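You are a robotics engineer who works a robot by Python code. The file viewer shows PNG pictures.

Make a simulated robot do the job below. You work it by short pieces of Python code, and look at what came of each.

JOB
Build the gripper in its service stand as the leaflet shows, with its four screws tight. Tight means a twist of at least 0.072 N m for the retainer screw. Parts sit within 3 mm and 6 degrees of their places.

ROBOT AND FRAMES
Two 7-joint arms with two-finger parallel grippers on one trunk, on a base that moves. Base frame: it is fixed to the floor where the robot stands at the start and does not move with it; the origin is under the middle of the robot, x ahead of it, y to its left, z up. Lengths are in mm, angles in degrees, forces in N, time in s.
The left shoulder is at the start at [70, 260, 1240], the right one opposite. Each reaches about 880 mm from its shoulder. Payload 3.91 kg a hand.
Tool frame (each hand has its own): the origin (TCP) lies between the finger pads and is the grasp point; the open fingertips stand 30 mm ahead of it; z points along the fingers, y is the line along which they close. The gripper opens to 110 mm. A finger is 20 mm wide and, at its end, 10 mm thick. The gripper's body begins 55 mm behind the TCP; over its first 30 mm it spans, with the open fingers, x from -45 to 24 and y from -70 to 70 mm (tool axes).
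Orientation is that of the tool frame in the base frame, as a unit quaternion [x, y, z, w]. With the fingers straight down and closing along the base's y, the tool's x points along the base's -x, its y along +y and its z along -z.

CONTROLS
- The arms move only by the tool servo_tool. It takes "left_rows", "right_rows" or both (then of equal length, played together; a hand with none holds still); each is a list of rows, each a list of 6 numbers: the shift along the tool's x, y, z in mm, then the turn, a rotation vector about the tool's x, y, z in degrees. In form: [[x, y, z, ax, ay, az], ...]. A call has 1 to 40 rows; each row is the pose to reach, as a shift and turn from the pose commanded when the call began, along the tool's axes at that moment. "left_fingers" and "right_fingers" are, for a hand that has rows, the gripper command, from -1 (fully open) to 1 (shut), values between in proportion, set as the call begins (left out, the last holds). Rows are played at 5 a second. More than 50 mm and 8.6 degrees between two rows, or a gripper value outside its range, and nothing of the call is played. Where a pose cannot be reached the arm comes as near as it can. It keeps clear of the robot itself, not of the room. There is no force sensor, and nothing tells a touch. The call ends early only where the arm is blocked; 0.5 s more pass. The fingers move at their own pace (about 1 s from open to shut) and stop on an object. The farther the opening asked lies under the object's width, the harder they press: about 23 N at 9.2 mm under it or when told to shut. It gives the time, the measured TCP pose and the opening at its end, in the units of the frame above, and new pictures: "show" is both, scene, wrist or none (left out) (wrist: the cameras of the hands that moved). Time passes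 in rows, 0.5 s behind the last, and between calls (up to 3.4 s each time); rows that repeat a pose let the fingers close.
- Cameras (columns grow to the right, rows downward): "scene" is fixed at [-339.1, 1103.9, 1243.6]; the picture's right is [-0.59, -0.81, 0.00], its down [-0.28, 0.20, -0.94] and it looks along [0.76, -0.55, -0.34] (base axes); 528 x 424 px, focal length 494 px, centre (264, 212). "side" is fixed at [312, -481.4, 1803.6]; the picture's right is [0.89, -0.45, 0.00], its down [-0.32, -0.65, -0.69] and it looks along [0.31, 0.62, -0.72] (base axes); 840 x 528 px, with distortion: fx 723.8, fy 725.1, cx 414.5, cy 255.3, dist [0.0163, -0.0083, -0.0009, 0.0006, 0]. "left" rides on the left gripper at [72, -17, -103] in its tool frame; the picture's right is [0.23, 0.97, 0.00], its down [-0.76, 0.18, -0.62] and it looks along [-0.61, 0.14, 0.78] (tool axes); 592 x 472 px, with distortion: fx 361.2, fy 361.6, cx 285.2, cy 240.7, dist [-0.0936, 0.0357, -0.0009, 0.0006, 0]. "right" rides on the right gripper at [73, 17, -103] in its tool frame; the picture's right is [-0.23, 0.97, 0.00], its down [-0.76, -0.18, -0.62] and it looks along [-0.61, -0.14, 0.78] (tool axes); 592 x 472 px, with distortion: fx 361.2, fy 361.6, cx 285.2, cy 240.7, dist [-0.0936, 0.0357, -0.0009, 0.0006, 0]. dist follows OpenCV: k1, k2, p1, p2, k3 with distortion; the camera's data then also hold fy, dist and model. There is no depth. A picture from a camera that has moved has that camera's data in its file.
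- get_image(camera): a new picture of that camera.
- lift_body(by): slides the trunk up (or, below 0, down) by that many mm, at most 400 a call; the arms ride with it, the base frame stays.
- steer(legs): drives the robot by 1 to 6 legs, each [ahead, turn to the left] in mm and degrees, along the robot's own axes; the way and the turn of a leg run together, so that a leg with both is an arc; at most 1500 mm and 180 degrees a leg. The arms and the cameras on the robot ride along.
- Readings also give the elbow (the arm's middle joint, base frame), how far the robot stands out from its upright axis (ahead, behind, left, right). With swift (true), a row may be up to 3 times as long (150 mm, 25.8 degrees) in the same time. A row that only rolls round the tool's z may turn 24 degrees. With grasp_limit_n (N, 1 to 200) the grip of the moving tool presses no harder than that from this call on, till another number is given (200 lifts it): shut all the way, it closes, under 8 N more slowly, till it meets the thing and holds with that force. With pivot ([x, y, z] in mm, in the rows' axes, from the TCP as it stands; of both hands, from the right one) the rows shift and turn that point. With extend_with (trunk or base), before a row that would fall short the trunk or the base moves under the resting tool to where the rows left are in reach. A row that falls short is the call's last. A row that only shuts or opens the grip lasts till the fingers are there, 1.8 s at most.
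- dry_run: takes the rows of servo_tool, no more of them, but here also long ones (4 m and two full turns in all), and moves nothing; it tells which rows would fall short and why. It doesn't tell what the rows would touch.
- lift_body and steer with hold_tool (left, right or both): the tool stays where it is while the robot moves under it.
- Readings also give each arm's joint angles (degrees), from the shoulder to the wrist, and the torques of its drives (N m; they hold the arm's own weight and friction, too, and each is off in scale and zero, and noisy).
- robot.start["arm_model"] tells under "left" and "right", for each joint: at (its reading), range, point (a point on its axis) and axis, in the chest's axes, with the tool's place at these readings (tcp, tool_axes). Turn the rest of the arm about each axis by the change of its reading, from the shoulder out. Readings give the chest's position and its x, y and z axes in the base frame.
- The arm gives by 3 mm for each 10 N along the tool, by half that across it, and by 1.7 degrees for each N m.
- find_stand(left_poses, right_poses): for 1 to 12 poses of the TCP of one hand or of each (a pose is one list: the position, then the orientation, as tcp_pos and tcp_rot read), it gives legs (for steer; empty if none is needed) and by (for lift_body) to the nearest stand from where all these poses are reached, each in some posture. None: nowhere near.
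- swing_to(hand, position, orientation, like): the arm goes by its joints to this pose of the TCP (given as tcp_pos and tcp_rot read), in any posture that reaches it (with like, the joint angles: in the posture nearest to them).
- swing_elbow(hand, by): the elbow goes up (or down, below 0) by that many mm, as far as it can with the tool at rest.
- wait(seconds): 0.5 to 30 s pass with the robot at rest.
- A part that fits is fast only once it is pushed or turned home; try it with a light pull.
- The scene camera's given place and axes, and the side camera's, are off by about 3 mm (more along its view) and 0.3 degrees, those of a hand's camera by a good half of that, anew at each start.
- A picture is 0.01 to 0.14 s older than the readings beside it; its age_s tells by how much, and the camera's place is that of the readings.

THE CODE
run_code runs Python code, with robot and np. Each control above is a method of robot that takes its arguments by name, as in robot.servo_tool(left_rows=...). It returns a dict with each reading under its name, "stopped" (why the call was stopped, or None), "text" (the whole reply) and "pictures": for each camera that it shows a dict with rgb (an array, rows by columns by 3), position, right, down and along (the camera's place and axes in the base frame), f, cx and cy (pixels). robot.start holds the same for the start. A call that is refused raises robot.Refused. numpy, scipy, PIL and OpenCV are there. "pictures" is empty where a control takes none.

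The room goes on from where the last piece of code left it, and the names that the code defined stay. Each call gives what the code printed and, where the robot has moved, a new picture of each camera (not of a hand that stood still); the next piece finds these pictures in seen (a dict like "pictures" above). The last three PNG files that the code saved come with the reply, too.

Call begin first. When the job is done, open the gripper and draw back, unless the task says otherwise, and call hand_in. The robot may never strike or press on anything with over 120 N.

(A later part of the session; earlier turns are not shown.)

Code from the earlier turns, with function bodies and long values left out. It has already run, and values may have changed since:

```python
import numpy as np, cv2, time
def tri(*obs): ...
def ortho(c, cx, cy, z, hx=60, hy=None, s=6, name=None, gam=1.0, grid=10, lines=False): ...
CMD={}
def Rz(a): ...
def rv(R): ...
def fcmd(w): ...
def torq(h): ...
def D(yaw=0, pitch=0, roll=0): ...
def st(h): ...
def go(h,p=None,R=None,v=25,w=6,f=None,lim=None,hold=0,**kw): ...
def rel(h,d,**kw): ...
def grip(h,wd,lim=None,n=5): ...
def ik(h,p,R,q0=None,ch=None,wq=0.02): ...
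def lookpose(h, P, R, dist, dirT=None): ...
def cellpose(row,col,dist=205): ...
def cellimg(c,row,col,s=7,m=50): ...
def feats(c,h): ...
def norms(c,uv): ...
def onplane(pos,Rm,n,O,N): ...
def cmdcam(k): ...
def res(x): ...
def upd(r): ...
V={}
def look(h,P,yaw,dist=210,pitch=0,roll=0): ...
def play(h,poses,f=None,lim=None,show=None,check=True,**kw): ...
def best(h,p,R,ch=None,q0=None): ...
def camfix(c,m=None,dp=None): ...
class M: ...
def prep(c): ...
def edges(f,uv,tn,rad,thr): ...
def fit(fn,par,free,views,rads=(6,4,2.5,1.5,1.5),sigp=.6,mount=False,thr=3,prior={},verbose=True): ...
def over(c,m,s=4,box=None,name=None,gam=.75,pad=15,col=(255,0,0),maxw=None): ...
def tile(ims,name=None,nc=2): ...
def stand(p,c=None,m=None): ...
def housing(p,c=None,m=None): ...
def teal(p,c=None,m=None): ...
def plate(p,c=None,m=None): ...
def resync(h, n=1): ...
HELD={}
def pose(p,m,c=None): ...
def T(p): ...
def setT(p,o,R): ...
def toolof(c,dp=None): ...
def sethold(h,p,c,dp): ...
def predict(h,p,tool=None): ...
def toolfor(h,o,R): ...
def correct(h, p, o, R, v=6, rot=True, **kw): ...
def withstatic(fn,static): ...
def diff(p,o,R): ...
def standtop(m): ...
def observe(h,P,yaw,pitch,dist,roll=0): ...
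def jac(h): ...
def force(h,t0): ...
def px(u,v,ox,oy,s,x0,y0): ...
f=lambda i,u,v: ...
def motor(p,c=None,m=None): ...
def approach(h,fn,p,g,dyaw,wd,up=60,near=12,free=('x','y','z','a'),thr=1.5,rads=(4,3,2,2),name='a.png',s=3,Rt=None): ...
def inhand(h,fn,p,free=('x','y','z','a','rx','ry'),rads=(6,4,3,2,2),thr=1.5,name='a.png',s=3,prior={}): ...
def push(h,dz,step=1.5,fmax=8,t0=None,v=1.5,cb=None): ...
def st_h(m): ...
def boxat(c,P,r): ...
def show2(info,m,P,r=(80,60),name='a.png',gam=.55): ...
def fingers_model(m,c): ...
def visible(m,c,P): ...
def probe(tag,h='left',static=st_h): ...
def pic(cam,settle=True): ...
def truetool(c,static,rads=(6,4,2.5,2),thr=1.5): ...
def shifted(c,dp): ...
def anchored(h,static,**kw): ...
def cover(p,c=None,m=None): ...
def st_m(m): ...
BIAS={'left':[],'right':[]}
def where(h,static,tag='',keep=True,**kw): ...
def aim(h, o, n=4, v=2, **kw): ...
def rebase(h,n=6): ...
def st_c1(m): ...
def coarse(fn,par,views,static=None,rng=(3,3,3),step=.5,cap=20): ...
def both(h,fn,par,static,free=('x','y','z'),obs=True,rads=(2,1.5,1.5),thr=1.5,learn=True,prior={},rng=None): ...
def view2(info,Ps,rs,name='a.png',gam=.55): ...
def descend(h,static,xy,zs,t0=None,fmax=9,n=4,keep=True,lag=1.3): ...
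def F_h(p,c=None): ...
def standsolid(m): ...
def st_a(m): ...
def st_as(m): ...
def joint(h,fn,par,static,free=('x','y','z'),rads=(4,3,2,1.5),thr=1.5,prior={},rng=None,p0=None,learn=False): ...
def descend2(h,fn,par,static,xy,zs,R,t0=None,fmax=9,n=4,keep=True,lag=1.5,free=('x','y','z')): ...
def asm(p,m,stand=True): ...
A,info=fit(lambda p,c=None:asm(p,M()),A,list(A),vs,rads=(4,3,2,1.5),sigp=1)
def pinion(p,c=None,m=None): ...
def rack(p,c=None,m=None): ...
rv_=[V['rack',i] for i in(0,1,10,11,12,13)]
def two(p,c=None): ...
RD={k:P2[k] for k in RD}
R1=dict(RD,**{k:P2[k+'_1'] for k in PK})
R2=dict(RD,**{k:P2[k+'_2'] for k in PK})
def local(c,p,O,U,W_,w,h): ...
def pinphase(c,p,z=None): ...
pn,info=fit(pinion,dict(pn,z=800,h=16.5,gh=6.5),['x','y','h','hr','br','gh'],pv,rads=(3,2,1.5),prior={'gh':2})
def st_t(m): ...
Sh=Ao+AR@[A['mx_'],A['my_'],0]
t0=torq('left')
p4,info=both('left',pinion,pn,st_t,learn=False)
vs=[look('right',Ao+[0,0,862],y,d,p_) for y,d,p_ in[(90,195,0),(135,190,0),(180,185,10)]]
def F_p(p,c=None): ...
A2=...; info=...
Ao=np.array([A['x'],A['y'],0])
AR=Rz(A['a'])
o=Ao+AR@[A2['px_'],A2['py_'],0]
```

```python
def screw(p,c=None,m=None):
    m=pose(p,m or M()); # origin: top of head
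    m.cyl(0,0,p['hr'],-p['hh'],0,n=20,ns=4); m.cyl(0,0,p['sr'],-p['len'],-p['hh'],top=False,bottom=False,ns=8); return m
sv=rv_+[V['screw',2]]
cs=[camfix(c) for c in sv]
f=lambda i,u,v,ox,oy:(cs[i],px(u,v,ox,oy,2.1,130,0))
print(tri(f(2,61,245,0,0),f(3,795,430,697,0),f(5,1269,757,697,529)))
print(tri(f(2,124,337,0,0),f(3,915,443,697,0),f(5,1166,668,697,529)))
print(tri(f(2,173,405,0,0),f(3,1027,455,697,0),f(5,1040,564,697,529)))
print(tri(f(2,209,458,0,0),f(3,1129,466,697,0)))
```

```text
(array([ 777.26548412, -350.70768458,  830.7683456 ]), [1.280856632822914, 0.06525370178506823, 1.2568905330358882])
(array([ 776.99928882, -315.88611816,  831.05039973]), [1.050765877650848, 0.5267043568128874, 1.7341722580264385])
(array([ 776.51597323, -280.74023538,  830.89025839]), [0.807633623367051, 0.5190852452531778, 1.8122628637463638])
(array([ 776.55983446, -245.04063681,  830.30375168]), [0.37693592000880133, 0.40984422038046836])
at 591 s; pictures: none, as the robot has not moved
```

```python
def screws4(p,c=None):
    m=M()
    for i in range(4): screw(dict(p,x=p['x%d'%i],y=p['y%d'%i],a=0),None,m)
    m.at([0,0,0]); m.box(p['bx0'],p['bx1'],p['by0'],p['by1'],802,p['bz'],bottom=False)
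    return m
S4=dict(z=831,hr=4.4,hh=4.5,sr=2.3,len=17,bx0=764,bx1=789,by0=-368,by1=-228,bz=814)
for i,y in enumerate([-350.7,-315.8,-280.7,-245.4]): S4['x%d'%i]=776.8; S4['y%d'%i]=y
S4,info=fit(screws4,S4,[k for k in S4 if k!='len'],sv,rads=(4,3,2,1.5,1.5),thr=2,prior={'hh':1,'hr':.5,'sr':.5})
tile([over(c,screws4(S4),4,gam=.9,maxw=700) for c in [info['cams'][i] for i in(2,3,4,6)]],'b.png');
go('right',[700,-250,975],D(100),v=30,f=fcmd(18))
p2,d=approach('right',rack,R2,[0,0,13.5+30],90,18,up=70,near=21,free=('x','y','z'),s=4,Rt=D(90))
```

```text
z=830.90(0.45) hr=3.71(0.03) hh=3.28(0.14) sr=1.28(0.05) bx0=763.29(0.26) bx1=789.28(0.32) by0=-368.62(0.25) by1=-227.87(0.42) bz=816.58(0.49) x0=776.80(0.27) y0=-351.13(0.24) x1=776.56(0.26) y1=-316.32(0.26) x2=776.39(0.26) y2=-281.04(0.30) x3=776.31(0.26) y3=-245.84(0.37) | n 1346 med 0.32
right p [ 750.3 -321.7  865.3] ypr [87.4 -0.2  7.3] w 18.6 | err [-1.5  1.8 -0.9] [ 0.  -0.2  0.4] q [  87.   26. -124.   63.  -62.   17.   44.] stop None
x=746.24(0.60) y=-323.31(0.62) z=802.07(0.35) | n 119 med 0.23
to go [  0.32  -1.45 -21.31]
at 598 s; pictures: scene, right, side, b.png, a.png
```

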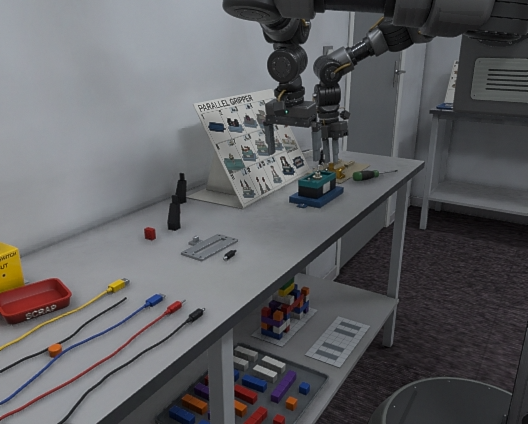

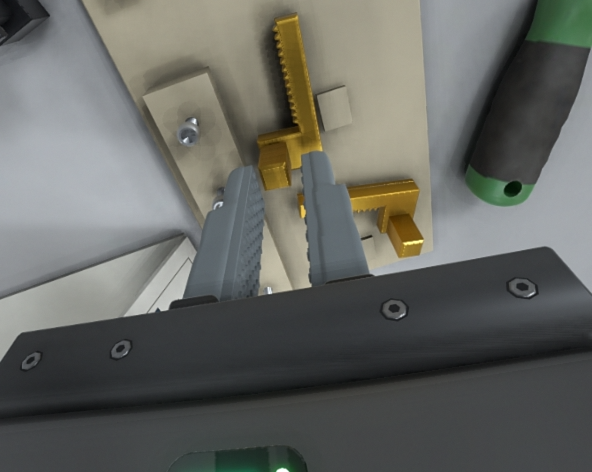

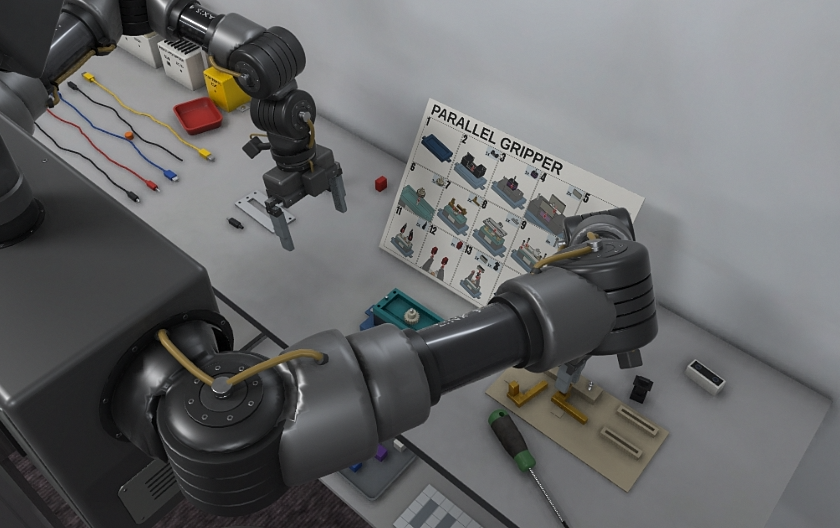

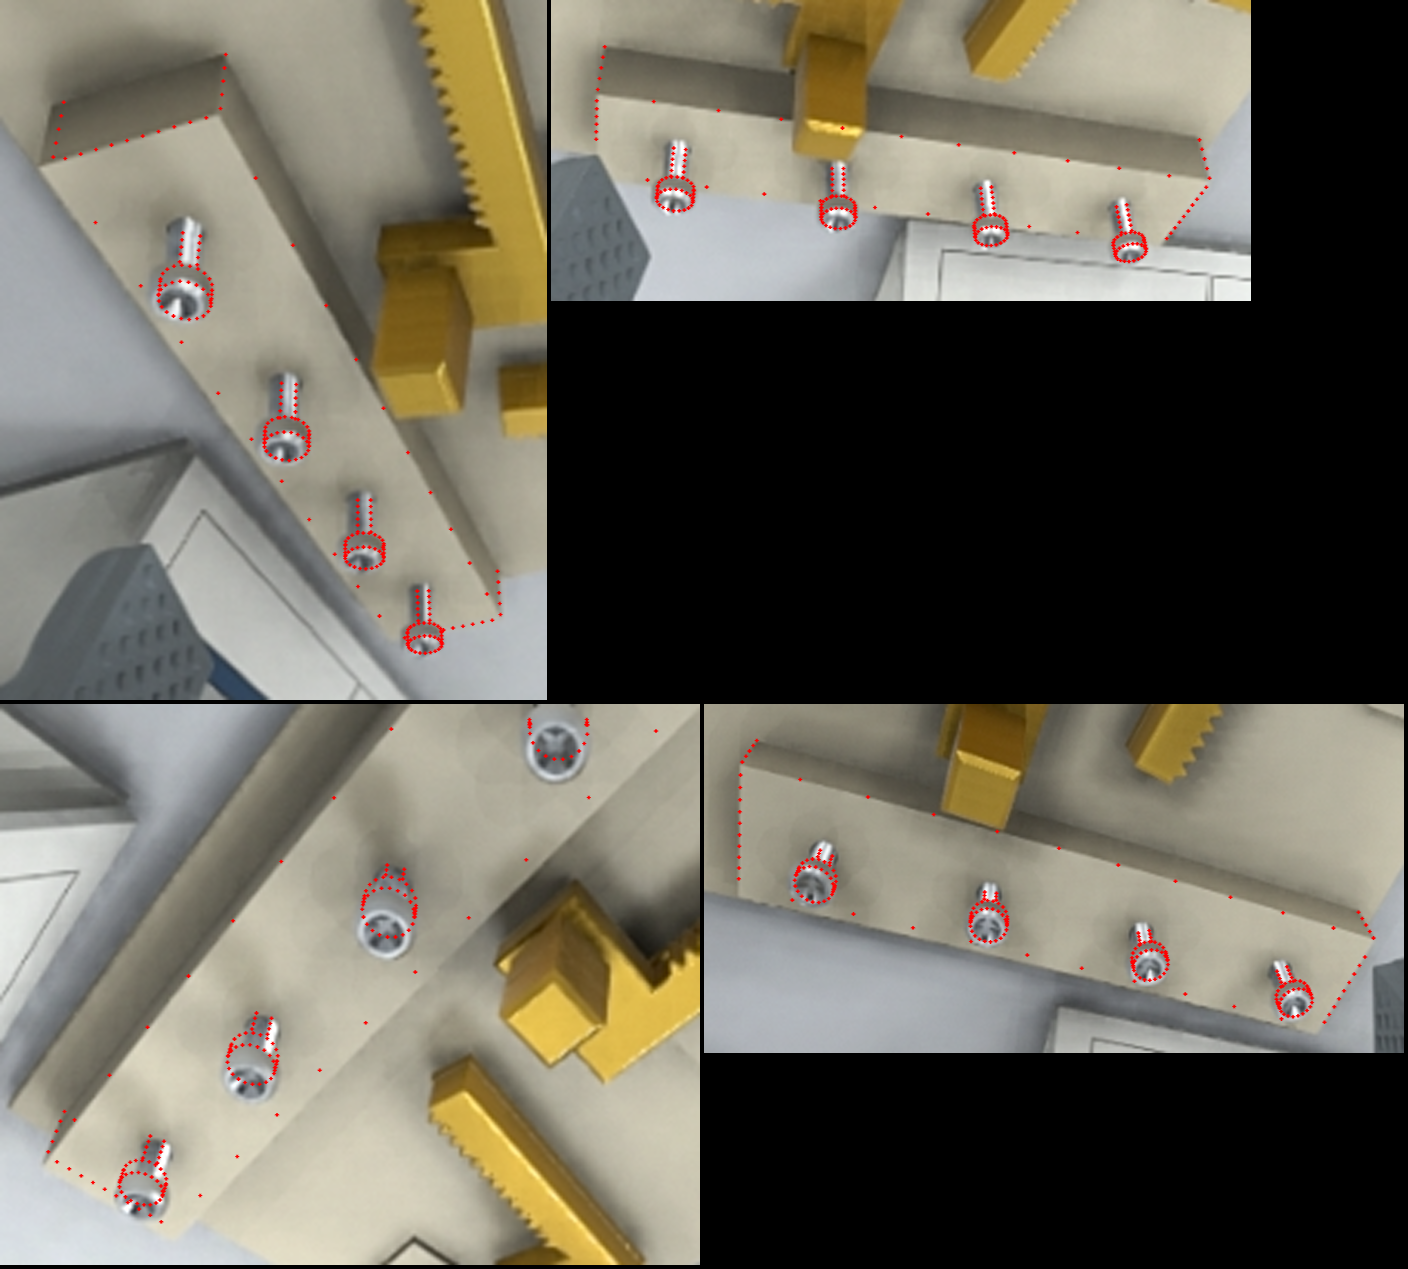

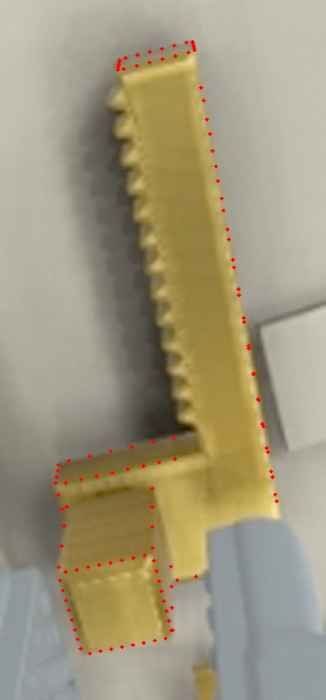

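```python
R_=T(R2)[1]; tgt=CMD['right'][0]+d+R_@[0,0,5.5]
go('right',tgt+R_@[-.5,0,14],v=3); go('right',tgt+R_@[-.3,0,0],v=4); grip('right',0); st('right')
rel('right',[-2,0,25],v=5); rel('right',[0,0,70],v=15)
HELD['right']=(np.array([0,0,49.]),D(90).T)
def st_p(m): asm(A,m); pinion(pn,None,m)
print('pinion offset',A2['px_'],A2['py_'])
F1=Ao+AR@[0,40.2,0]; RZ=A['tz']+A['f0']; print(RZ)
tp,tR=toolfor('right',[690,-200,900],AR); go('right',tp,tR,v=25)
tp,tR=toolfor('right',F1+[0,0,893],AR); go('right',tp,tR,v=25)
tp,tR=toolfor('right',F1+[0,0,872],AR); go('right',tp,tR,v=8); st('right')
observe('left',Ao+[-8,20,872],-55,40,225)
p4,info=both('right',rack,R2,st_p,free=('x','y','z','a','rx','ry'),rng=(3,3,3),rads=(3,2,1.5,1.5)); diff(p4,F1+[0,0,872],AR)
view2(info,[Ao+[-10,15,880],Ao+[-10,20,878]],(95,75))
```

```text
right p [ 751.6 -323.1  850.4] ypr [86.9 -0.1  7.3] w 11.3 | err [-1.   1.9  0. ] [ 0.1 -0.1 -0.1] q [  85.   25. -124.   60.  -61.   18.   43.] stop None
pinion offset 0.21452691285421543 0.4051025920719664
851.7308222159436
right p [675.3 -21.6 924.2] ypr [90.4  0.2 -0.3] w 11.3 | err [1.3 1.1 3.2] [ 0.2 -0.3 -0. ] q [  89.    1. -110.   84.  -70.    1.   83.] stop None
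left p [619.2  14.3 954.1] ypr [-54.7  39.9  -0.3] w 110.2 | err [-0.9  1.1  2.3] [-0.   0.3  0.2] q [  77.   24. -101.  120.  -42.  -40.  110.] stop None
  coarse [ 0. -1.  0.]
x=674.64(0.22) y=-21.99(0.14) z=873.43(0.19) a=0.16(0.24) rx=-0.54(0.31) ry=-1.61(0.70) | n 622 med 0.25
held [ 1.18 -0.45 48.76]
  off by [0.58 0.65 1.43] rot [-0.54 -1.62 -0.31]
at 615 s; pictures: scene, right, left, side, a.png
```

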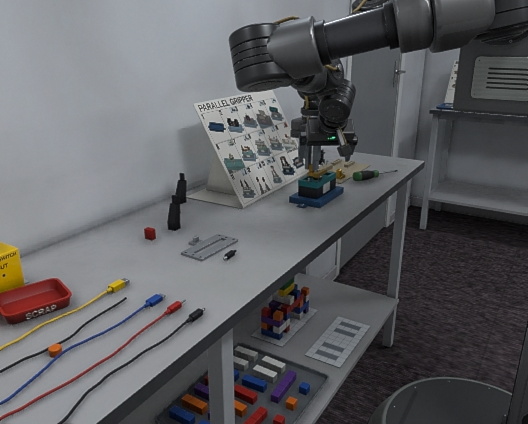

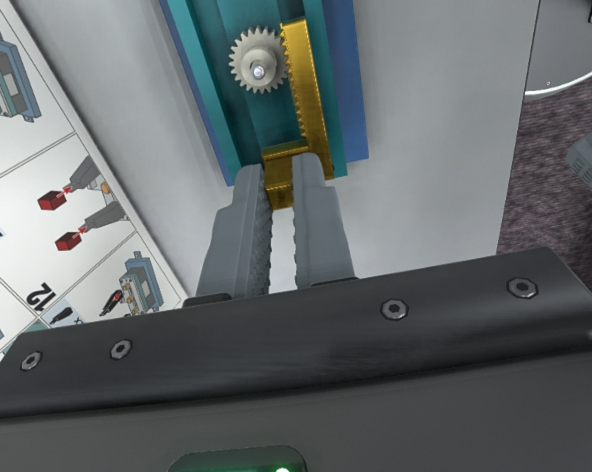

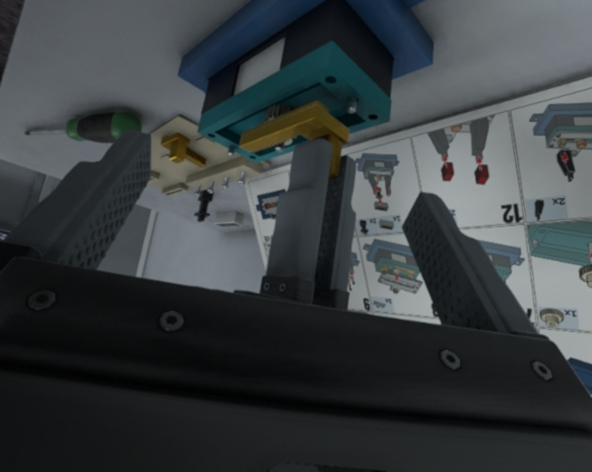

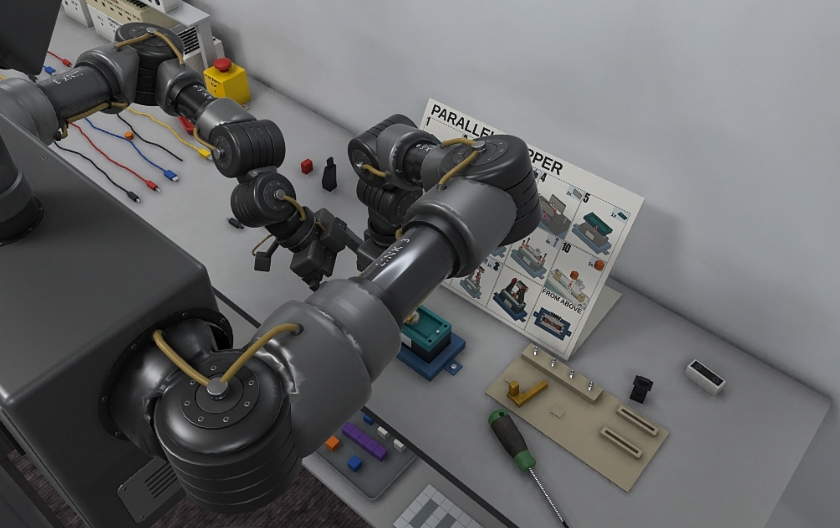

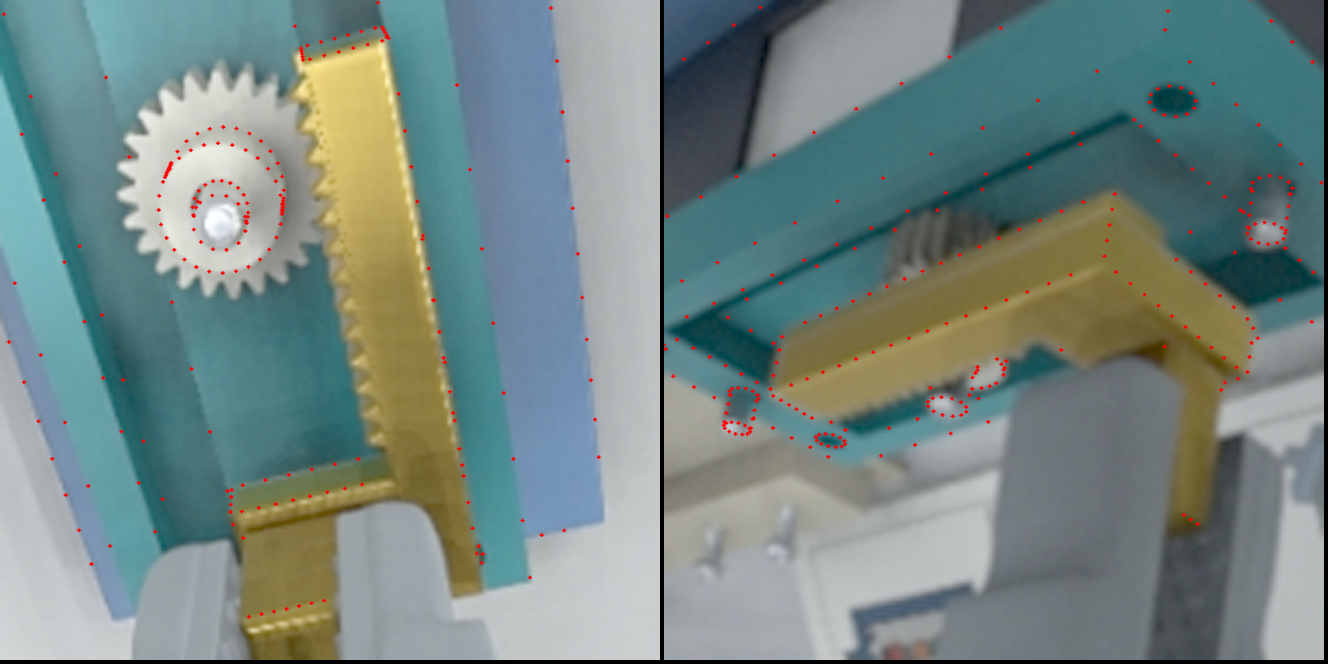

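```python
F1=Ao+AR@[0,40.3,0]
def square(h,R):
    c=pic(h); Rn=c['tool'][1]@HELD[h][1]; dR=R@Rn.T; cp_,cR_=CMD[h]; off=cR_@HELD[h][0]
    go(h,cp_+off-dR@off,dR@cR_); print('square',rv(dR).round(2))
HELD['right']=(HELD['right'][0],D(90).T)
pr=dict(a=.5,rx=.7,ry=.3)
p4,info=both('right',rack,R2,st_p,free=('x','y','z','a','rx','ry'),rng=(2,2,2),prior=pr); diff(p4,F1+[0,0,872],AR)
square('right',AR); BIAS['right']=[]; where('right',st_p)
descend('right',st_p,F1,[869,867,865])
p4,info=both('right',rack,R2,st_p,free=('x','y','z','a','rx','ry'),prior=pr); diff(p4,F1+[0,0,865],AR)
view2(info,[Ao+[-10,15,872],Ao+[-10,20,870]],(95,75))
```

```text
coarse [-0.5  0.5  0. ]
x=674.24(0.15) y=-21.71(0.14) z=873.39(0.17) a=0.62(0.21) rx=-0.10(0.28) ry=-0.29(0.28) | n 630 med 0.28
held [ 0.93 -0.08 48.85]
  off by [0.18 0.83 1.39] rot [-0.1  -0.29  0.16]
square [ 0.1   0.29 -0.16]
  z 869.0 err [-0.31  0.28 -0.52] F [0. 0. 0.]
  z 867.0 err [-0.22  0.47 -1.06] F [0. 0. 0.]
  z 865.0 err [-0.07  0.56  0.45] F [0. 0. 0.]
x=674.08(0.14) y=-21.84(0.15) z=865.37(0.17) a=0.39(0.19) rx=0.23(0.33) ry=0.26(0.27) | n 650 med 0.26
held [ 0.78 -0.18 48.96]
  off by [0.03 0.69 0.37] rot [ 0.23  0.26 -0.07]
at 623 s; pictures: scene, right, side, a.png
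```

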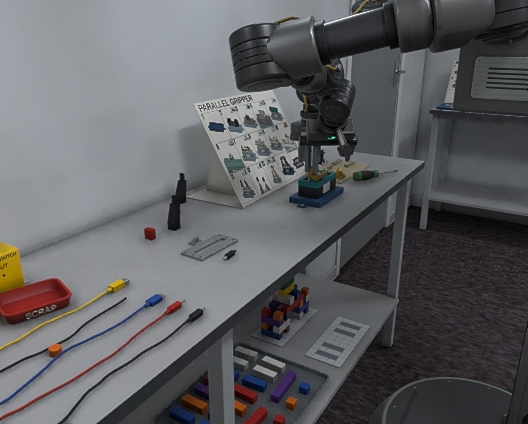

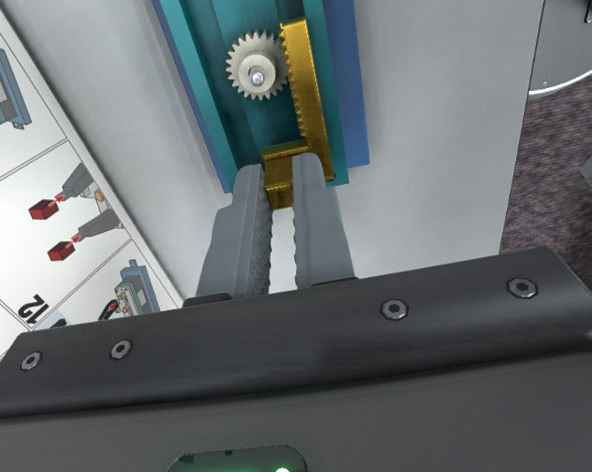

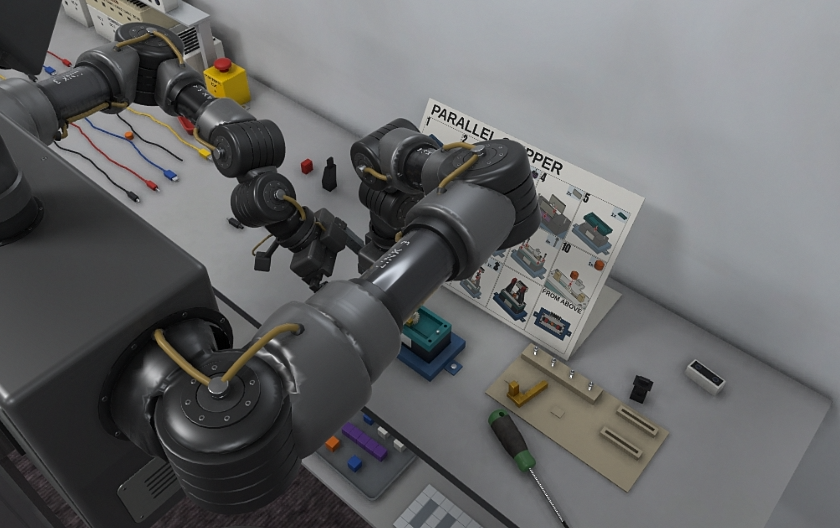

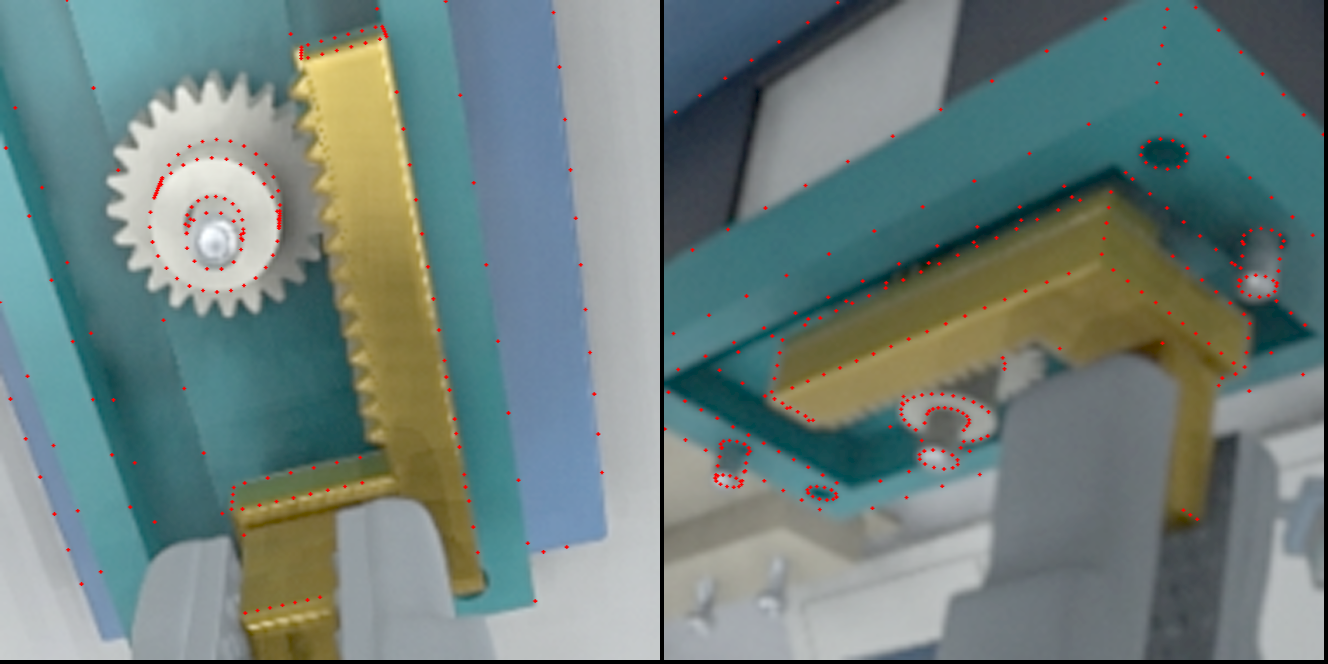

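```python
t0=torq('right')
ok,q,c=descend('right',st_p,F1+[0.05,-.15,0],[863.5,862,860.5,859,857.5,856],t0,n=4,fmax=7)
p4,info=both('right',rack,R2,st_p,free=('x','y','z','a','rx','ry'),prior=pr,learn=False); diff(p4,F1+[0,0,RZ],AR)
view2(info,[Ao+[-10,15,866],Ao+[-10,20,866]],(95,75))
```

```text
z 863.5 err [0.13 0.94 0.37] F [ 0.3 -0.6  2.6]
  z 862.0 err [-0.2   0.42 -0.68] F [-0.7 -0.4  3.2]
  z 860.5 err [-0.02  0.51  0.29] F [-0.2 -1.   3.1]
  z 859.0 err [ 0.24  0.58 -0.35] F [-1.5 -0.5  2.9]
  z 857.5 err [-0.1   0.3  -0.27] F [-1.5 -0.5  3.1]
  z 856.0 err [-0.2  -0.15  0.22] F [-0.8 -0.6  3.2]
x=673.74(0.17) y=-22.95(0.15) z=856.42(0.17) a=0.50(0.20) rx=0.26(0.33) ry=0.28(0.28) | n 611 med 0.26
  off by [-0.32 -0.42  4.69] rot [0.26 0.28 0.04]
at 630 s; pictures: scene, right, side, a.png
```

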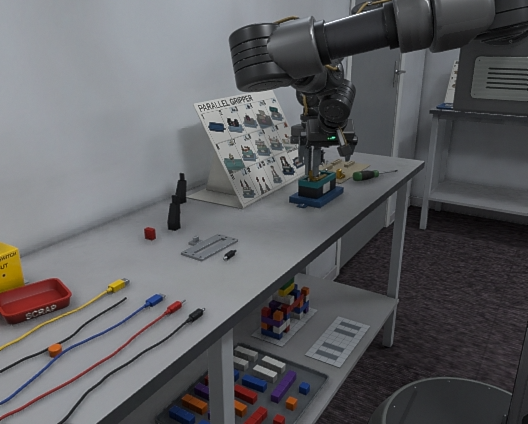

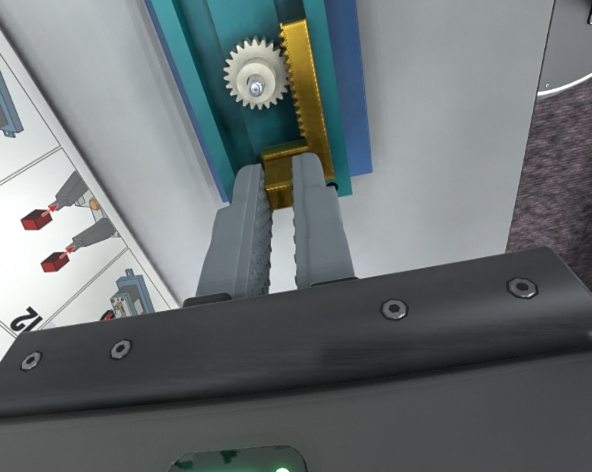

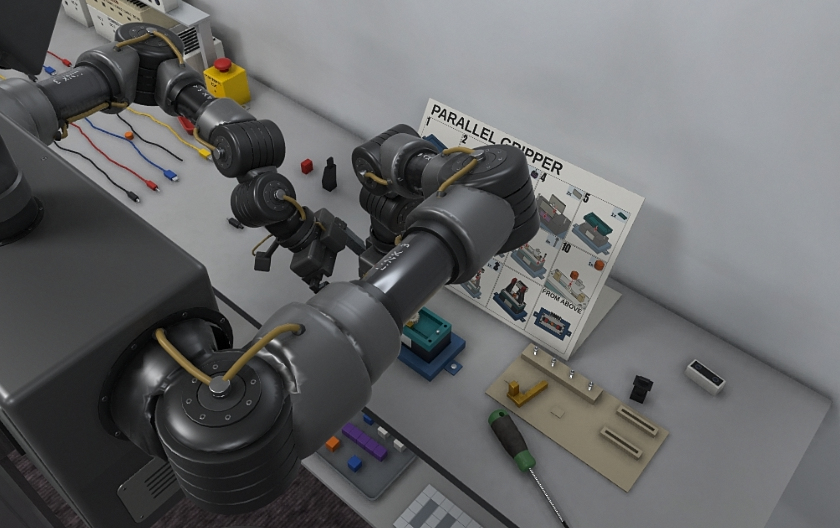

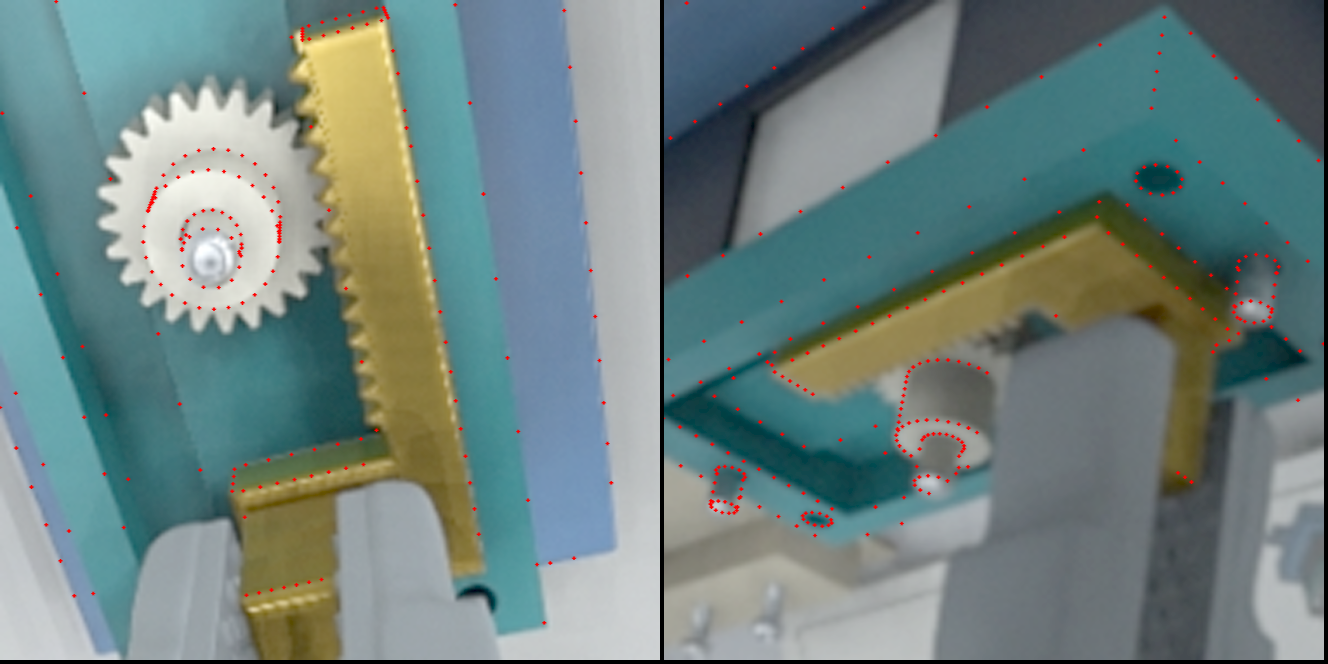

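```python
ok,q,c=descend('right',st_p,F1+[0.2,.3,0],[854,852.5,851,849.8],t0,n=4,fmax=9,keep=False,lag=1.2)
p4,info=both('right',rack,R2,st_p,free=('x','y','z','a','rx','ry'),prior=pr,learn=False); diff(p4,F1+[0,0,RZ],AR)
aim('right',F1+[0.2,.3,852]); grip('right',20); rel('right',[0,0,50],v=8); rebase('right')
go('right',[672,-50,950],f=fcmd(60))
cr=pic('right'); cl=pic('left')
def F_r(p,c=None):
    m=asm(p,M()); o=np.array([p['x'],p['y'],0]); R=Rz(p['a']); q=o+R@[p['px_'],p['py_'],0]
    pinion(dict(pn,x=q[0],y=q[1]),None,m)
    for k,s in(('f',0),('b',180)):
        if k+'x' in p:
            q=o+R@[p[k+'x'],p[k+'y'],p[k+'z']]; rack(dict(RD,x=q[0],y=q[1],z=q[2],a=p['a']+s+p[k+'a'],ry=p[k+'r']),None,m)
    return m
A2.update(A); A2.update(fx=0,fy=40.3,fz=RZ,fa=0,fr=0)
A2,info=fit(F_r,A2,['x','y','a','px_','py_','fx','fy','fz','fa','fr'],[cr,cl],rads=(4,3,2,1.5),sigp=1); info['m']=F_r(A2)
pn.update(zip('xy',(np.array([A2['x'],A2['y'],0])+Rz(A2['a'])@[A2['px_'],A2['py_'],0])[:2])); print(pinphase(info['cams'][0],pn))
view2(info,[Ao+[0,10,866],Ao+[-10,20,866]],(110,75))
```

```text
z 854.0 err [ 0.14 -0.51 -0.35] F [ 0.5 -0.6  1.5]
  z 852.5 err [ 0.22  0.03 -0.35] F [-0.8  0.3  1.3]
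  z 851.0 err [ 0.23 -0.01  0.91] F [ 0.4 -0.1  3.2]
  z 849.8 err [0.24 0.03 1.54] F [-1.  -0.4  6.8]
x=674.48(0.15) y=-22.22(0.17) z=851.01(0.33) a=0.46(0.20) rx=-0.33(0.45) ry=0.41(0.29) | n 590 med 0.24
  off by [ 0.43  0.32 -0.72] rot [-0.33  0.4   0.  ]
x=674.30(0.12) y=-62.80(0.19) a=0.41(0.08) px_=0.14(0.11) py_=0.30(0.12) fx=-0.24(0.17) fy=40.06(0.12) fz=851.44(0.14) fa=0.16(0.24) fr=0.59(0.40) | n 824 med 0.21
([(np.float64(4.4), np.float64(96.2)), (np.float64(4.6), np.float64(96.9)), (np.float64(5.1), np.float64(106.6)), (np.float64(4.9), np.float64(106.7)), (np.float64(4.4), np.float64(80.4)), (np.float64(4.4), np.float64(99.7))], np.float64(4.655266330290309))
at 641 s; pictures: scene, right, side, a.png
```

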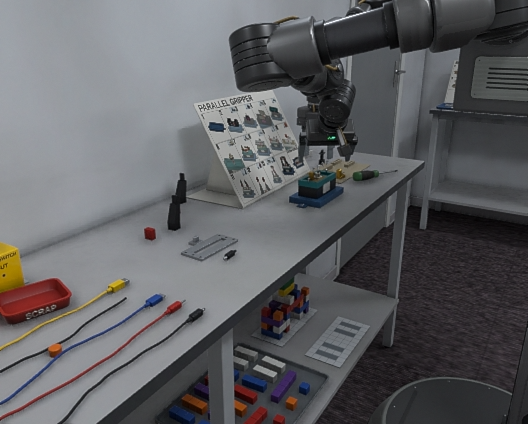

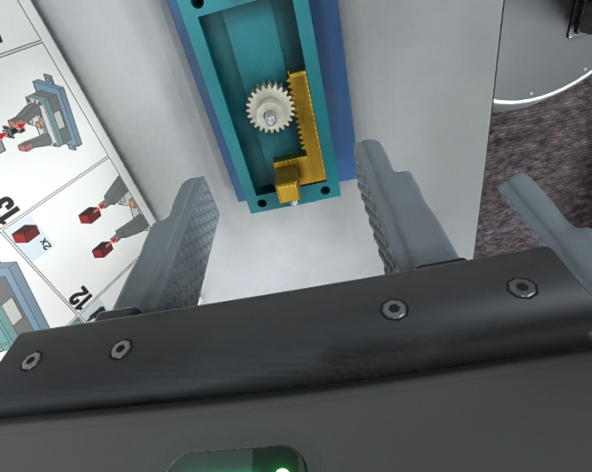

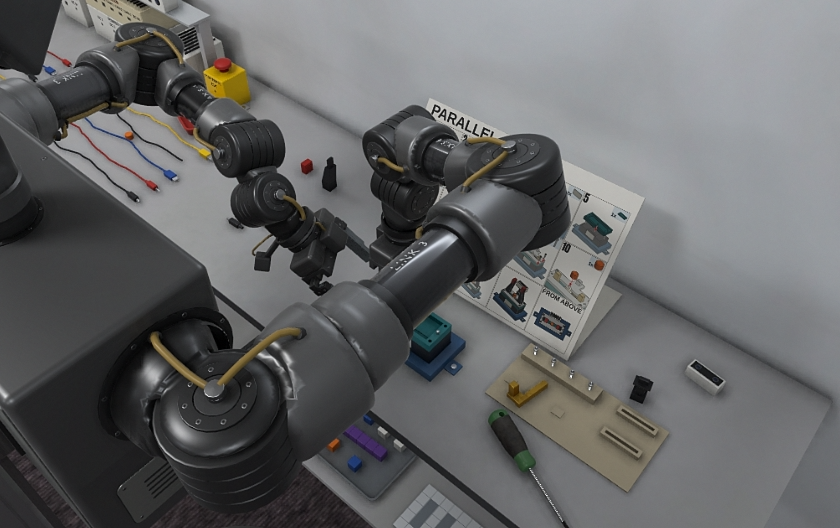

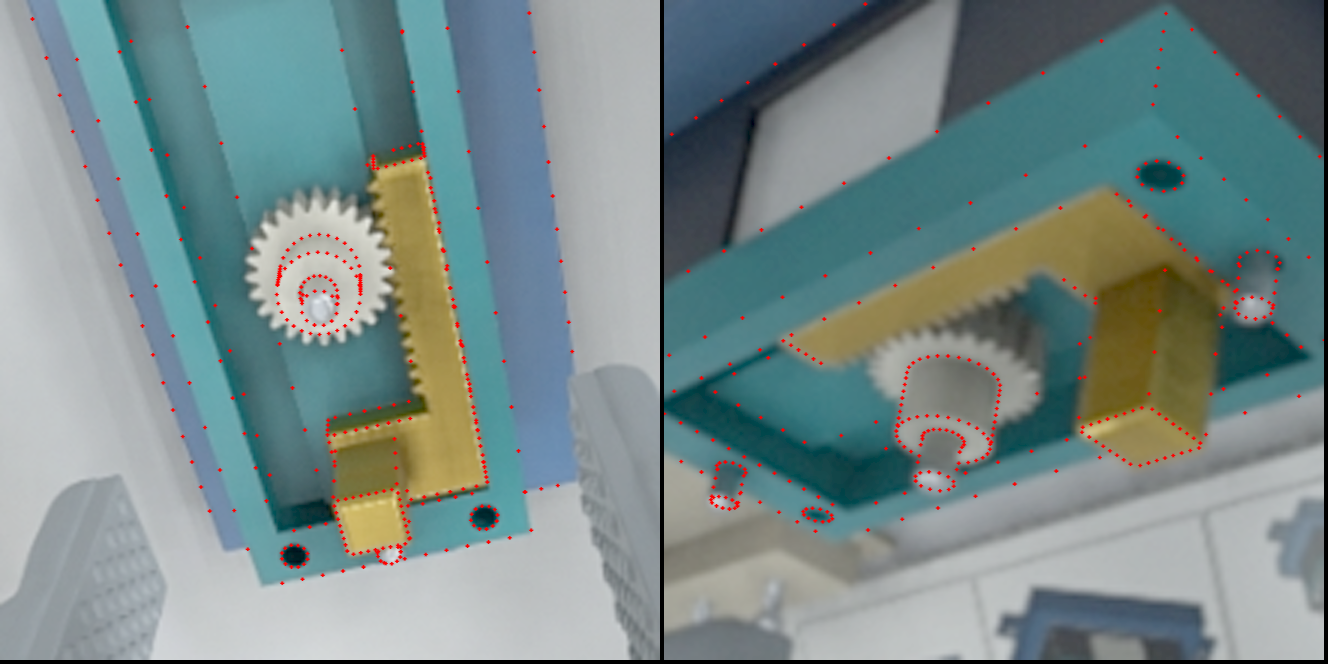

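```python
A.update({k:A2[k] for k in A}); Ao=np.array([A['x'],A['y'],0]); AR=Rz(A['a'])
def st_r(m):
    m2=F_r(A2); m.E+=m2.E; m.S+=m2.S; m.C+=m2.C
go('left',CMD['left'][0]+[-25,50,20])
go('right',[685,-200,965],D(140),f=fcmd(22))
p2,d=approach('right',rack,R1,[0,0,16+30],90,22,up=70,near=19,free=('x','y','z'),s=4,Rt=D(90),name='b.png')
R_=T(R1)[1]; tgt=CMD['right'][0]+d
go('right',tgt+R_@[0,0,16],v=3); go('right',tgt,v=4); grip('right',0); st('right')
rel('right',[0,0,25],v=5); rel('right',[0,0,70],v=15)
HELD['right']=(np.array([0.3,0,46.]),D(90).T); BR_=AR@Rz(180)
B1=Ao+AR@[0,-39.75,0]
tp,tR=toolfor('right',[690,-200,900],BR_); go('right',tp,tR,v=25,w=8)
tp,tR=toolfor('right',B1+[0,0,895],BR_); go('right',tp,tR,v=25)
tp,tR=toolfor('right',B1+[0,0,872],BR_); go('right',tp,tR,v=8); st('right')
observe('left',Ao+[5,-20,872],-45,38,250)
p4,info=both('right',rack,R1,st_r,free=('x','y','z','a','rx','ry'),rng=(3,3,3),rads=(3,2,1.5,1.5),prior=pr); diff(p4,B1+[0,0,872],BR_)
view2(info,[Ao+[10,-15,880],Ao+[5,-20,878]],(95,70))
```

```text
right p [ 693.  -257.5  866.6] ypr [168.6  -0.3   6.8] w 22.5 | err [-1.9  0.6 -0.1] [ 0.4 -0.1  0. ] q [  88.   24. -124.   88.  -62.   -2.  -14.] stop None
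x=694.76(0.62) y=-264.47(0.60) z=802.14(0.35) | n 117 med 0.33
to go [  1.23  -0.35 -18.95]
right p [ 695.3 -259.7  848.5] ypr [168.6  -0.    7. ] w 11.5 | err [-0.8 -1.3  0.7] [ 0.3  0.1 -0. ] q [  85.   24. -122.   84.  -62.   -3.  -17.] stop None
right p [ 674.6 -102.7  918.7] ypr [-89.8   0.1   0.1] w 11.5 | err [-0.   0.1  0.7] [-0.1 -0.1 -0.2] q [  95.   10. -123.   94.  -58.    3.  -97.] stop None
left p [611.1 -23.1 967.3] ypr [-45.   37.8  -0.2] w 110.2 | err [ 1.8  1.3 -0.2] [ 0.1  0.3 -0.1] q [  83.   11. -103.  120.  -57.  -46.  141.] stop None
  coarse [ 0.  -1.  -0.5]
x=675.54(0.19) y=-104.66(0.14) z=872.64(0.25) a=-179.27(0.25) rx=-0.18(0.34) ry=0.19(0.28) | n 713 med 0.30
held [-0.25 -0.2  46.03]
  off by [ 0.96 -2.1   0.64] rot [ 0.18 -0.19  0.32]
at 666 s; pictures: scene, right, left, side, b.png, a.png
```

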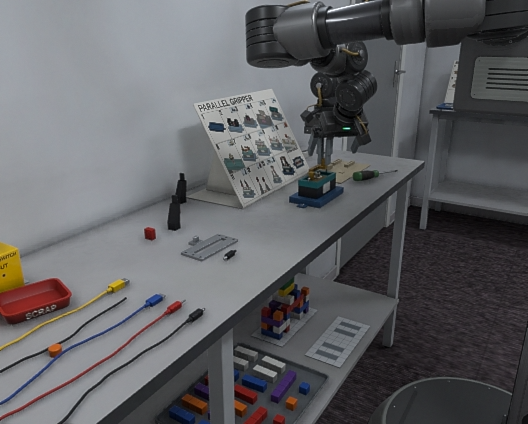

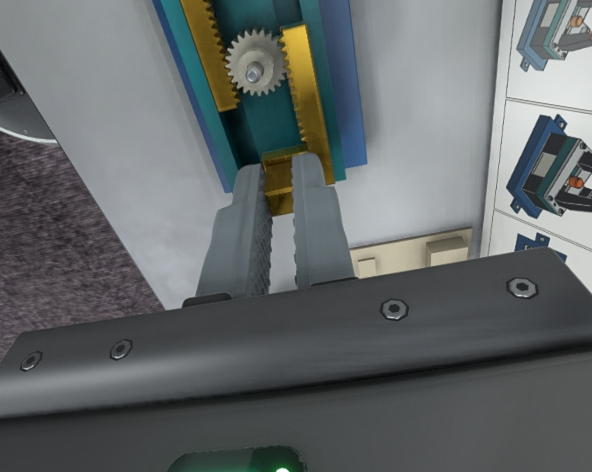

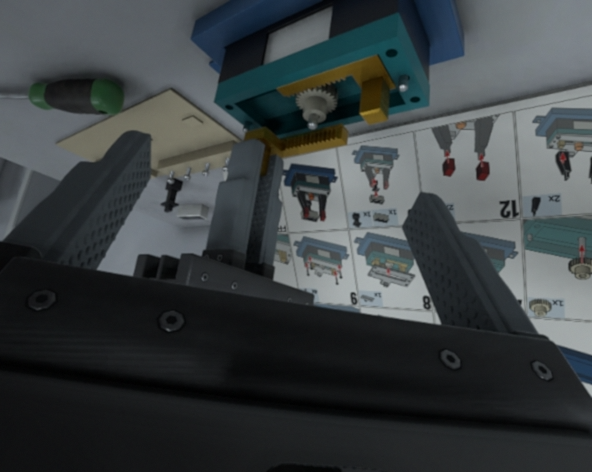

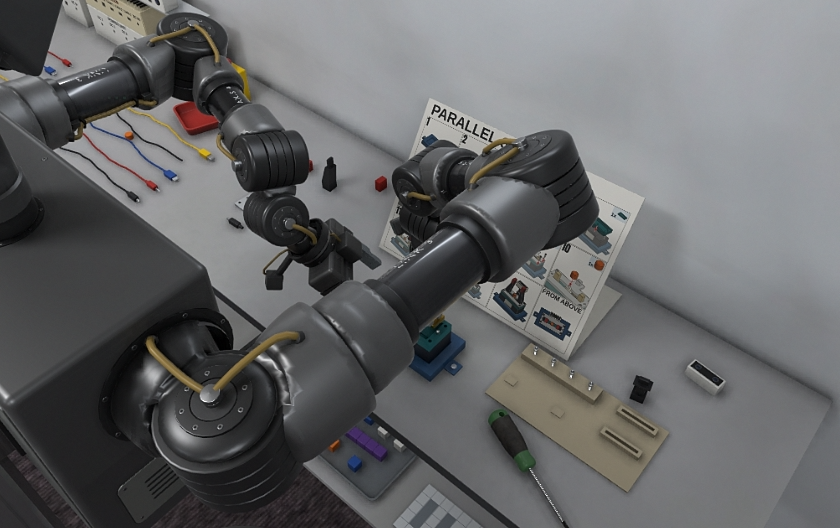

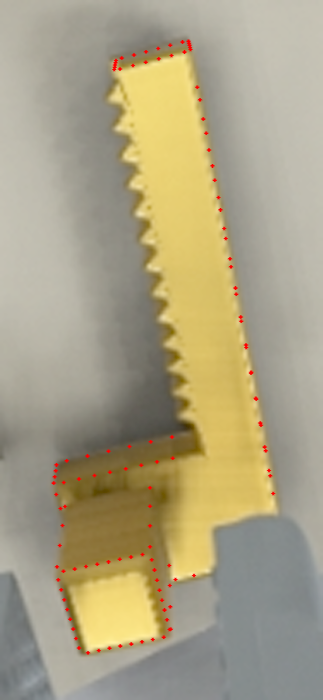

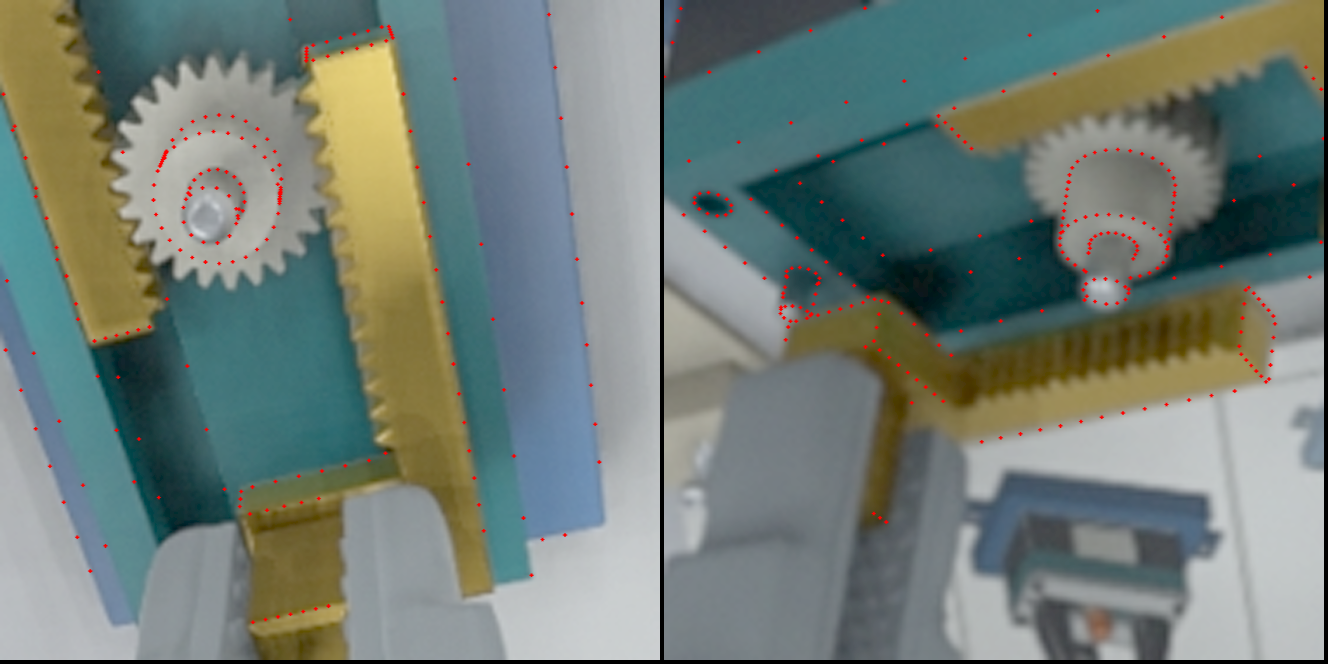

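```python
square('right',BR_); BIAS['right']=[]; where('right',st_r)
descend('right',st_r,B1,[870,868,866.5,865],n=3)
p4,info=both('right',rack,R1,st_r,free=('x','y','z','a','rx','ry'),prior=pr); diff(p4,B1+[0,0,865],BR_)
t0=torq('right')
ok,q,c=descend('right',st_r,B1+[0.1,0,0],[863.5,862,860.5,859,857.5,856],t0,n=4,fmax=7)
p4,info=both('right',rack,R1,st_r,free=('x','y','z','a','rx','ry'),prior=pr,learn=False); diff(p4,B1+[0,0,RZ],BR_)
view2(info,[Ao+[10,-15,866],Ao+[5,-20,866]],(95,70))
```

```text
square [-0.18  0.19 -0.32]
  z 870.0 err [-0.75  0.29 -0.63] F [0. 0. 0.]
  z 868.0 err [-0.22  0.21 -0.81] F [0. 0. 0.]
  z 866.5 err [-0.24  0.17  0.71] F [0. 0. 0.]
  z 865.0 err [ 0.87 -0.78  1.31] F [0. 0. 0.]
x=675.41(0.20) y=-103.43(0.15) z=865.37(0.24) a=-178.94(0.23) rx=-0.62(0.34) ry=0.21(0.28) | n 690 med 0.29
held [-0.4  -0.22 46.94]
  off by [ 0.83 -0.88  0.37] rot [ 0.63 -0.2   0.65]
  z 863.5 err [ 0.86 -0.56  1.11] F [0.2 0.3 1.2]
  z 862.0 err [-0.35 -0.3  -0.37] F [ 0.6 -1.4  1. ]
  z 860.5 err [ 0.16 -0.38  0.41] F [-0.5 -0.2  1.5]
  z 859.0 err [-0.21  0.41 -0.94] F [-0.8 -0.3  1.4]
  z 857.5 err [ 0.18  0.23 -1.12] F [-0.3 -0.9  0.9]
  z 856.0 err [0.19 0.23 0.47] F [-0.7 -0.2  0.9]
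x=675.17(0.16) y=-102.19(0.15) z=856.65(0.23) a=-178.60(0.21) rx=-0.80(0.33) ry=0.10(0.28) | n 679 med 0.27
  off by [0.59 0.37 4.92] rot [ 0.8  -0.08  0.99]
at 681 s; pictures: scene, right, side, a.png
```

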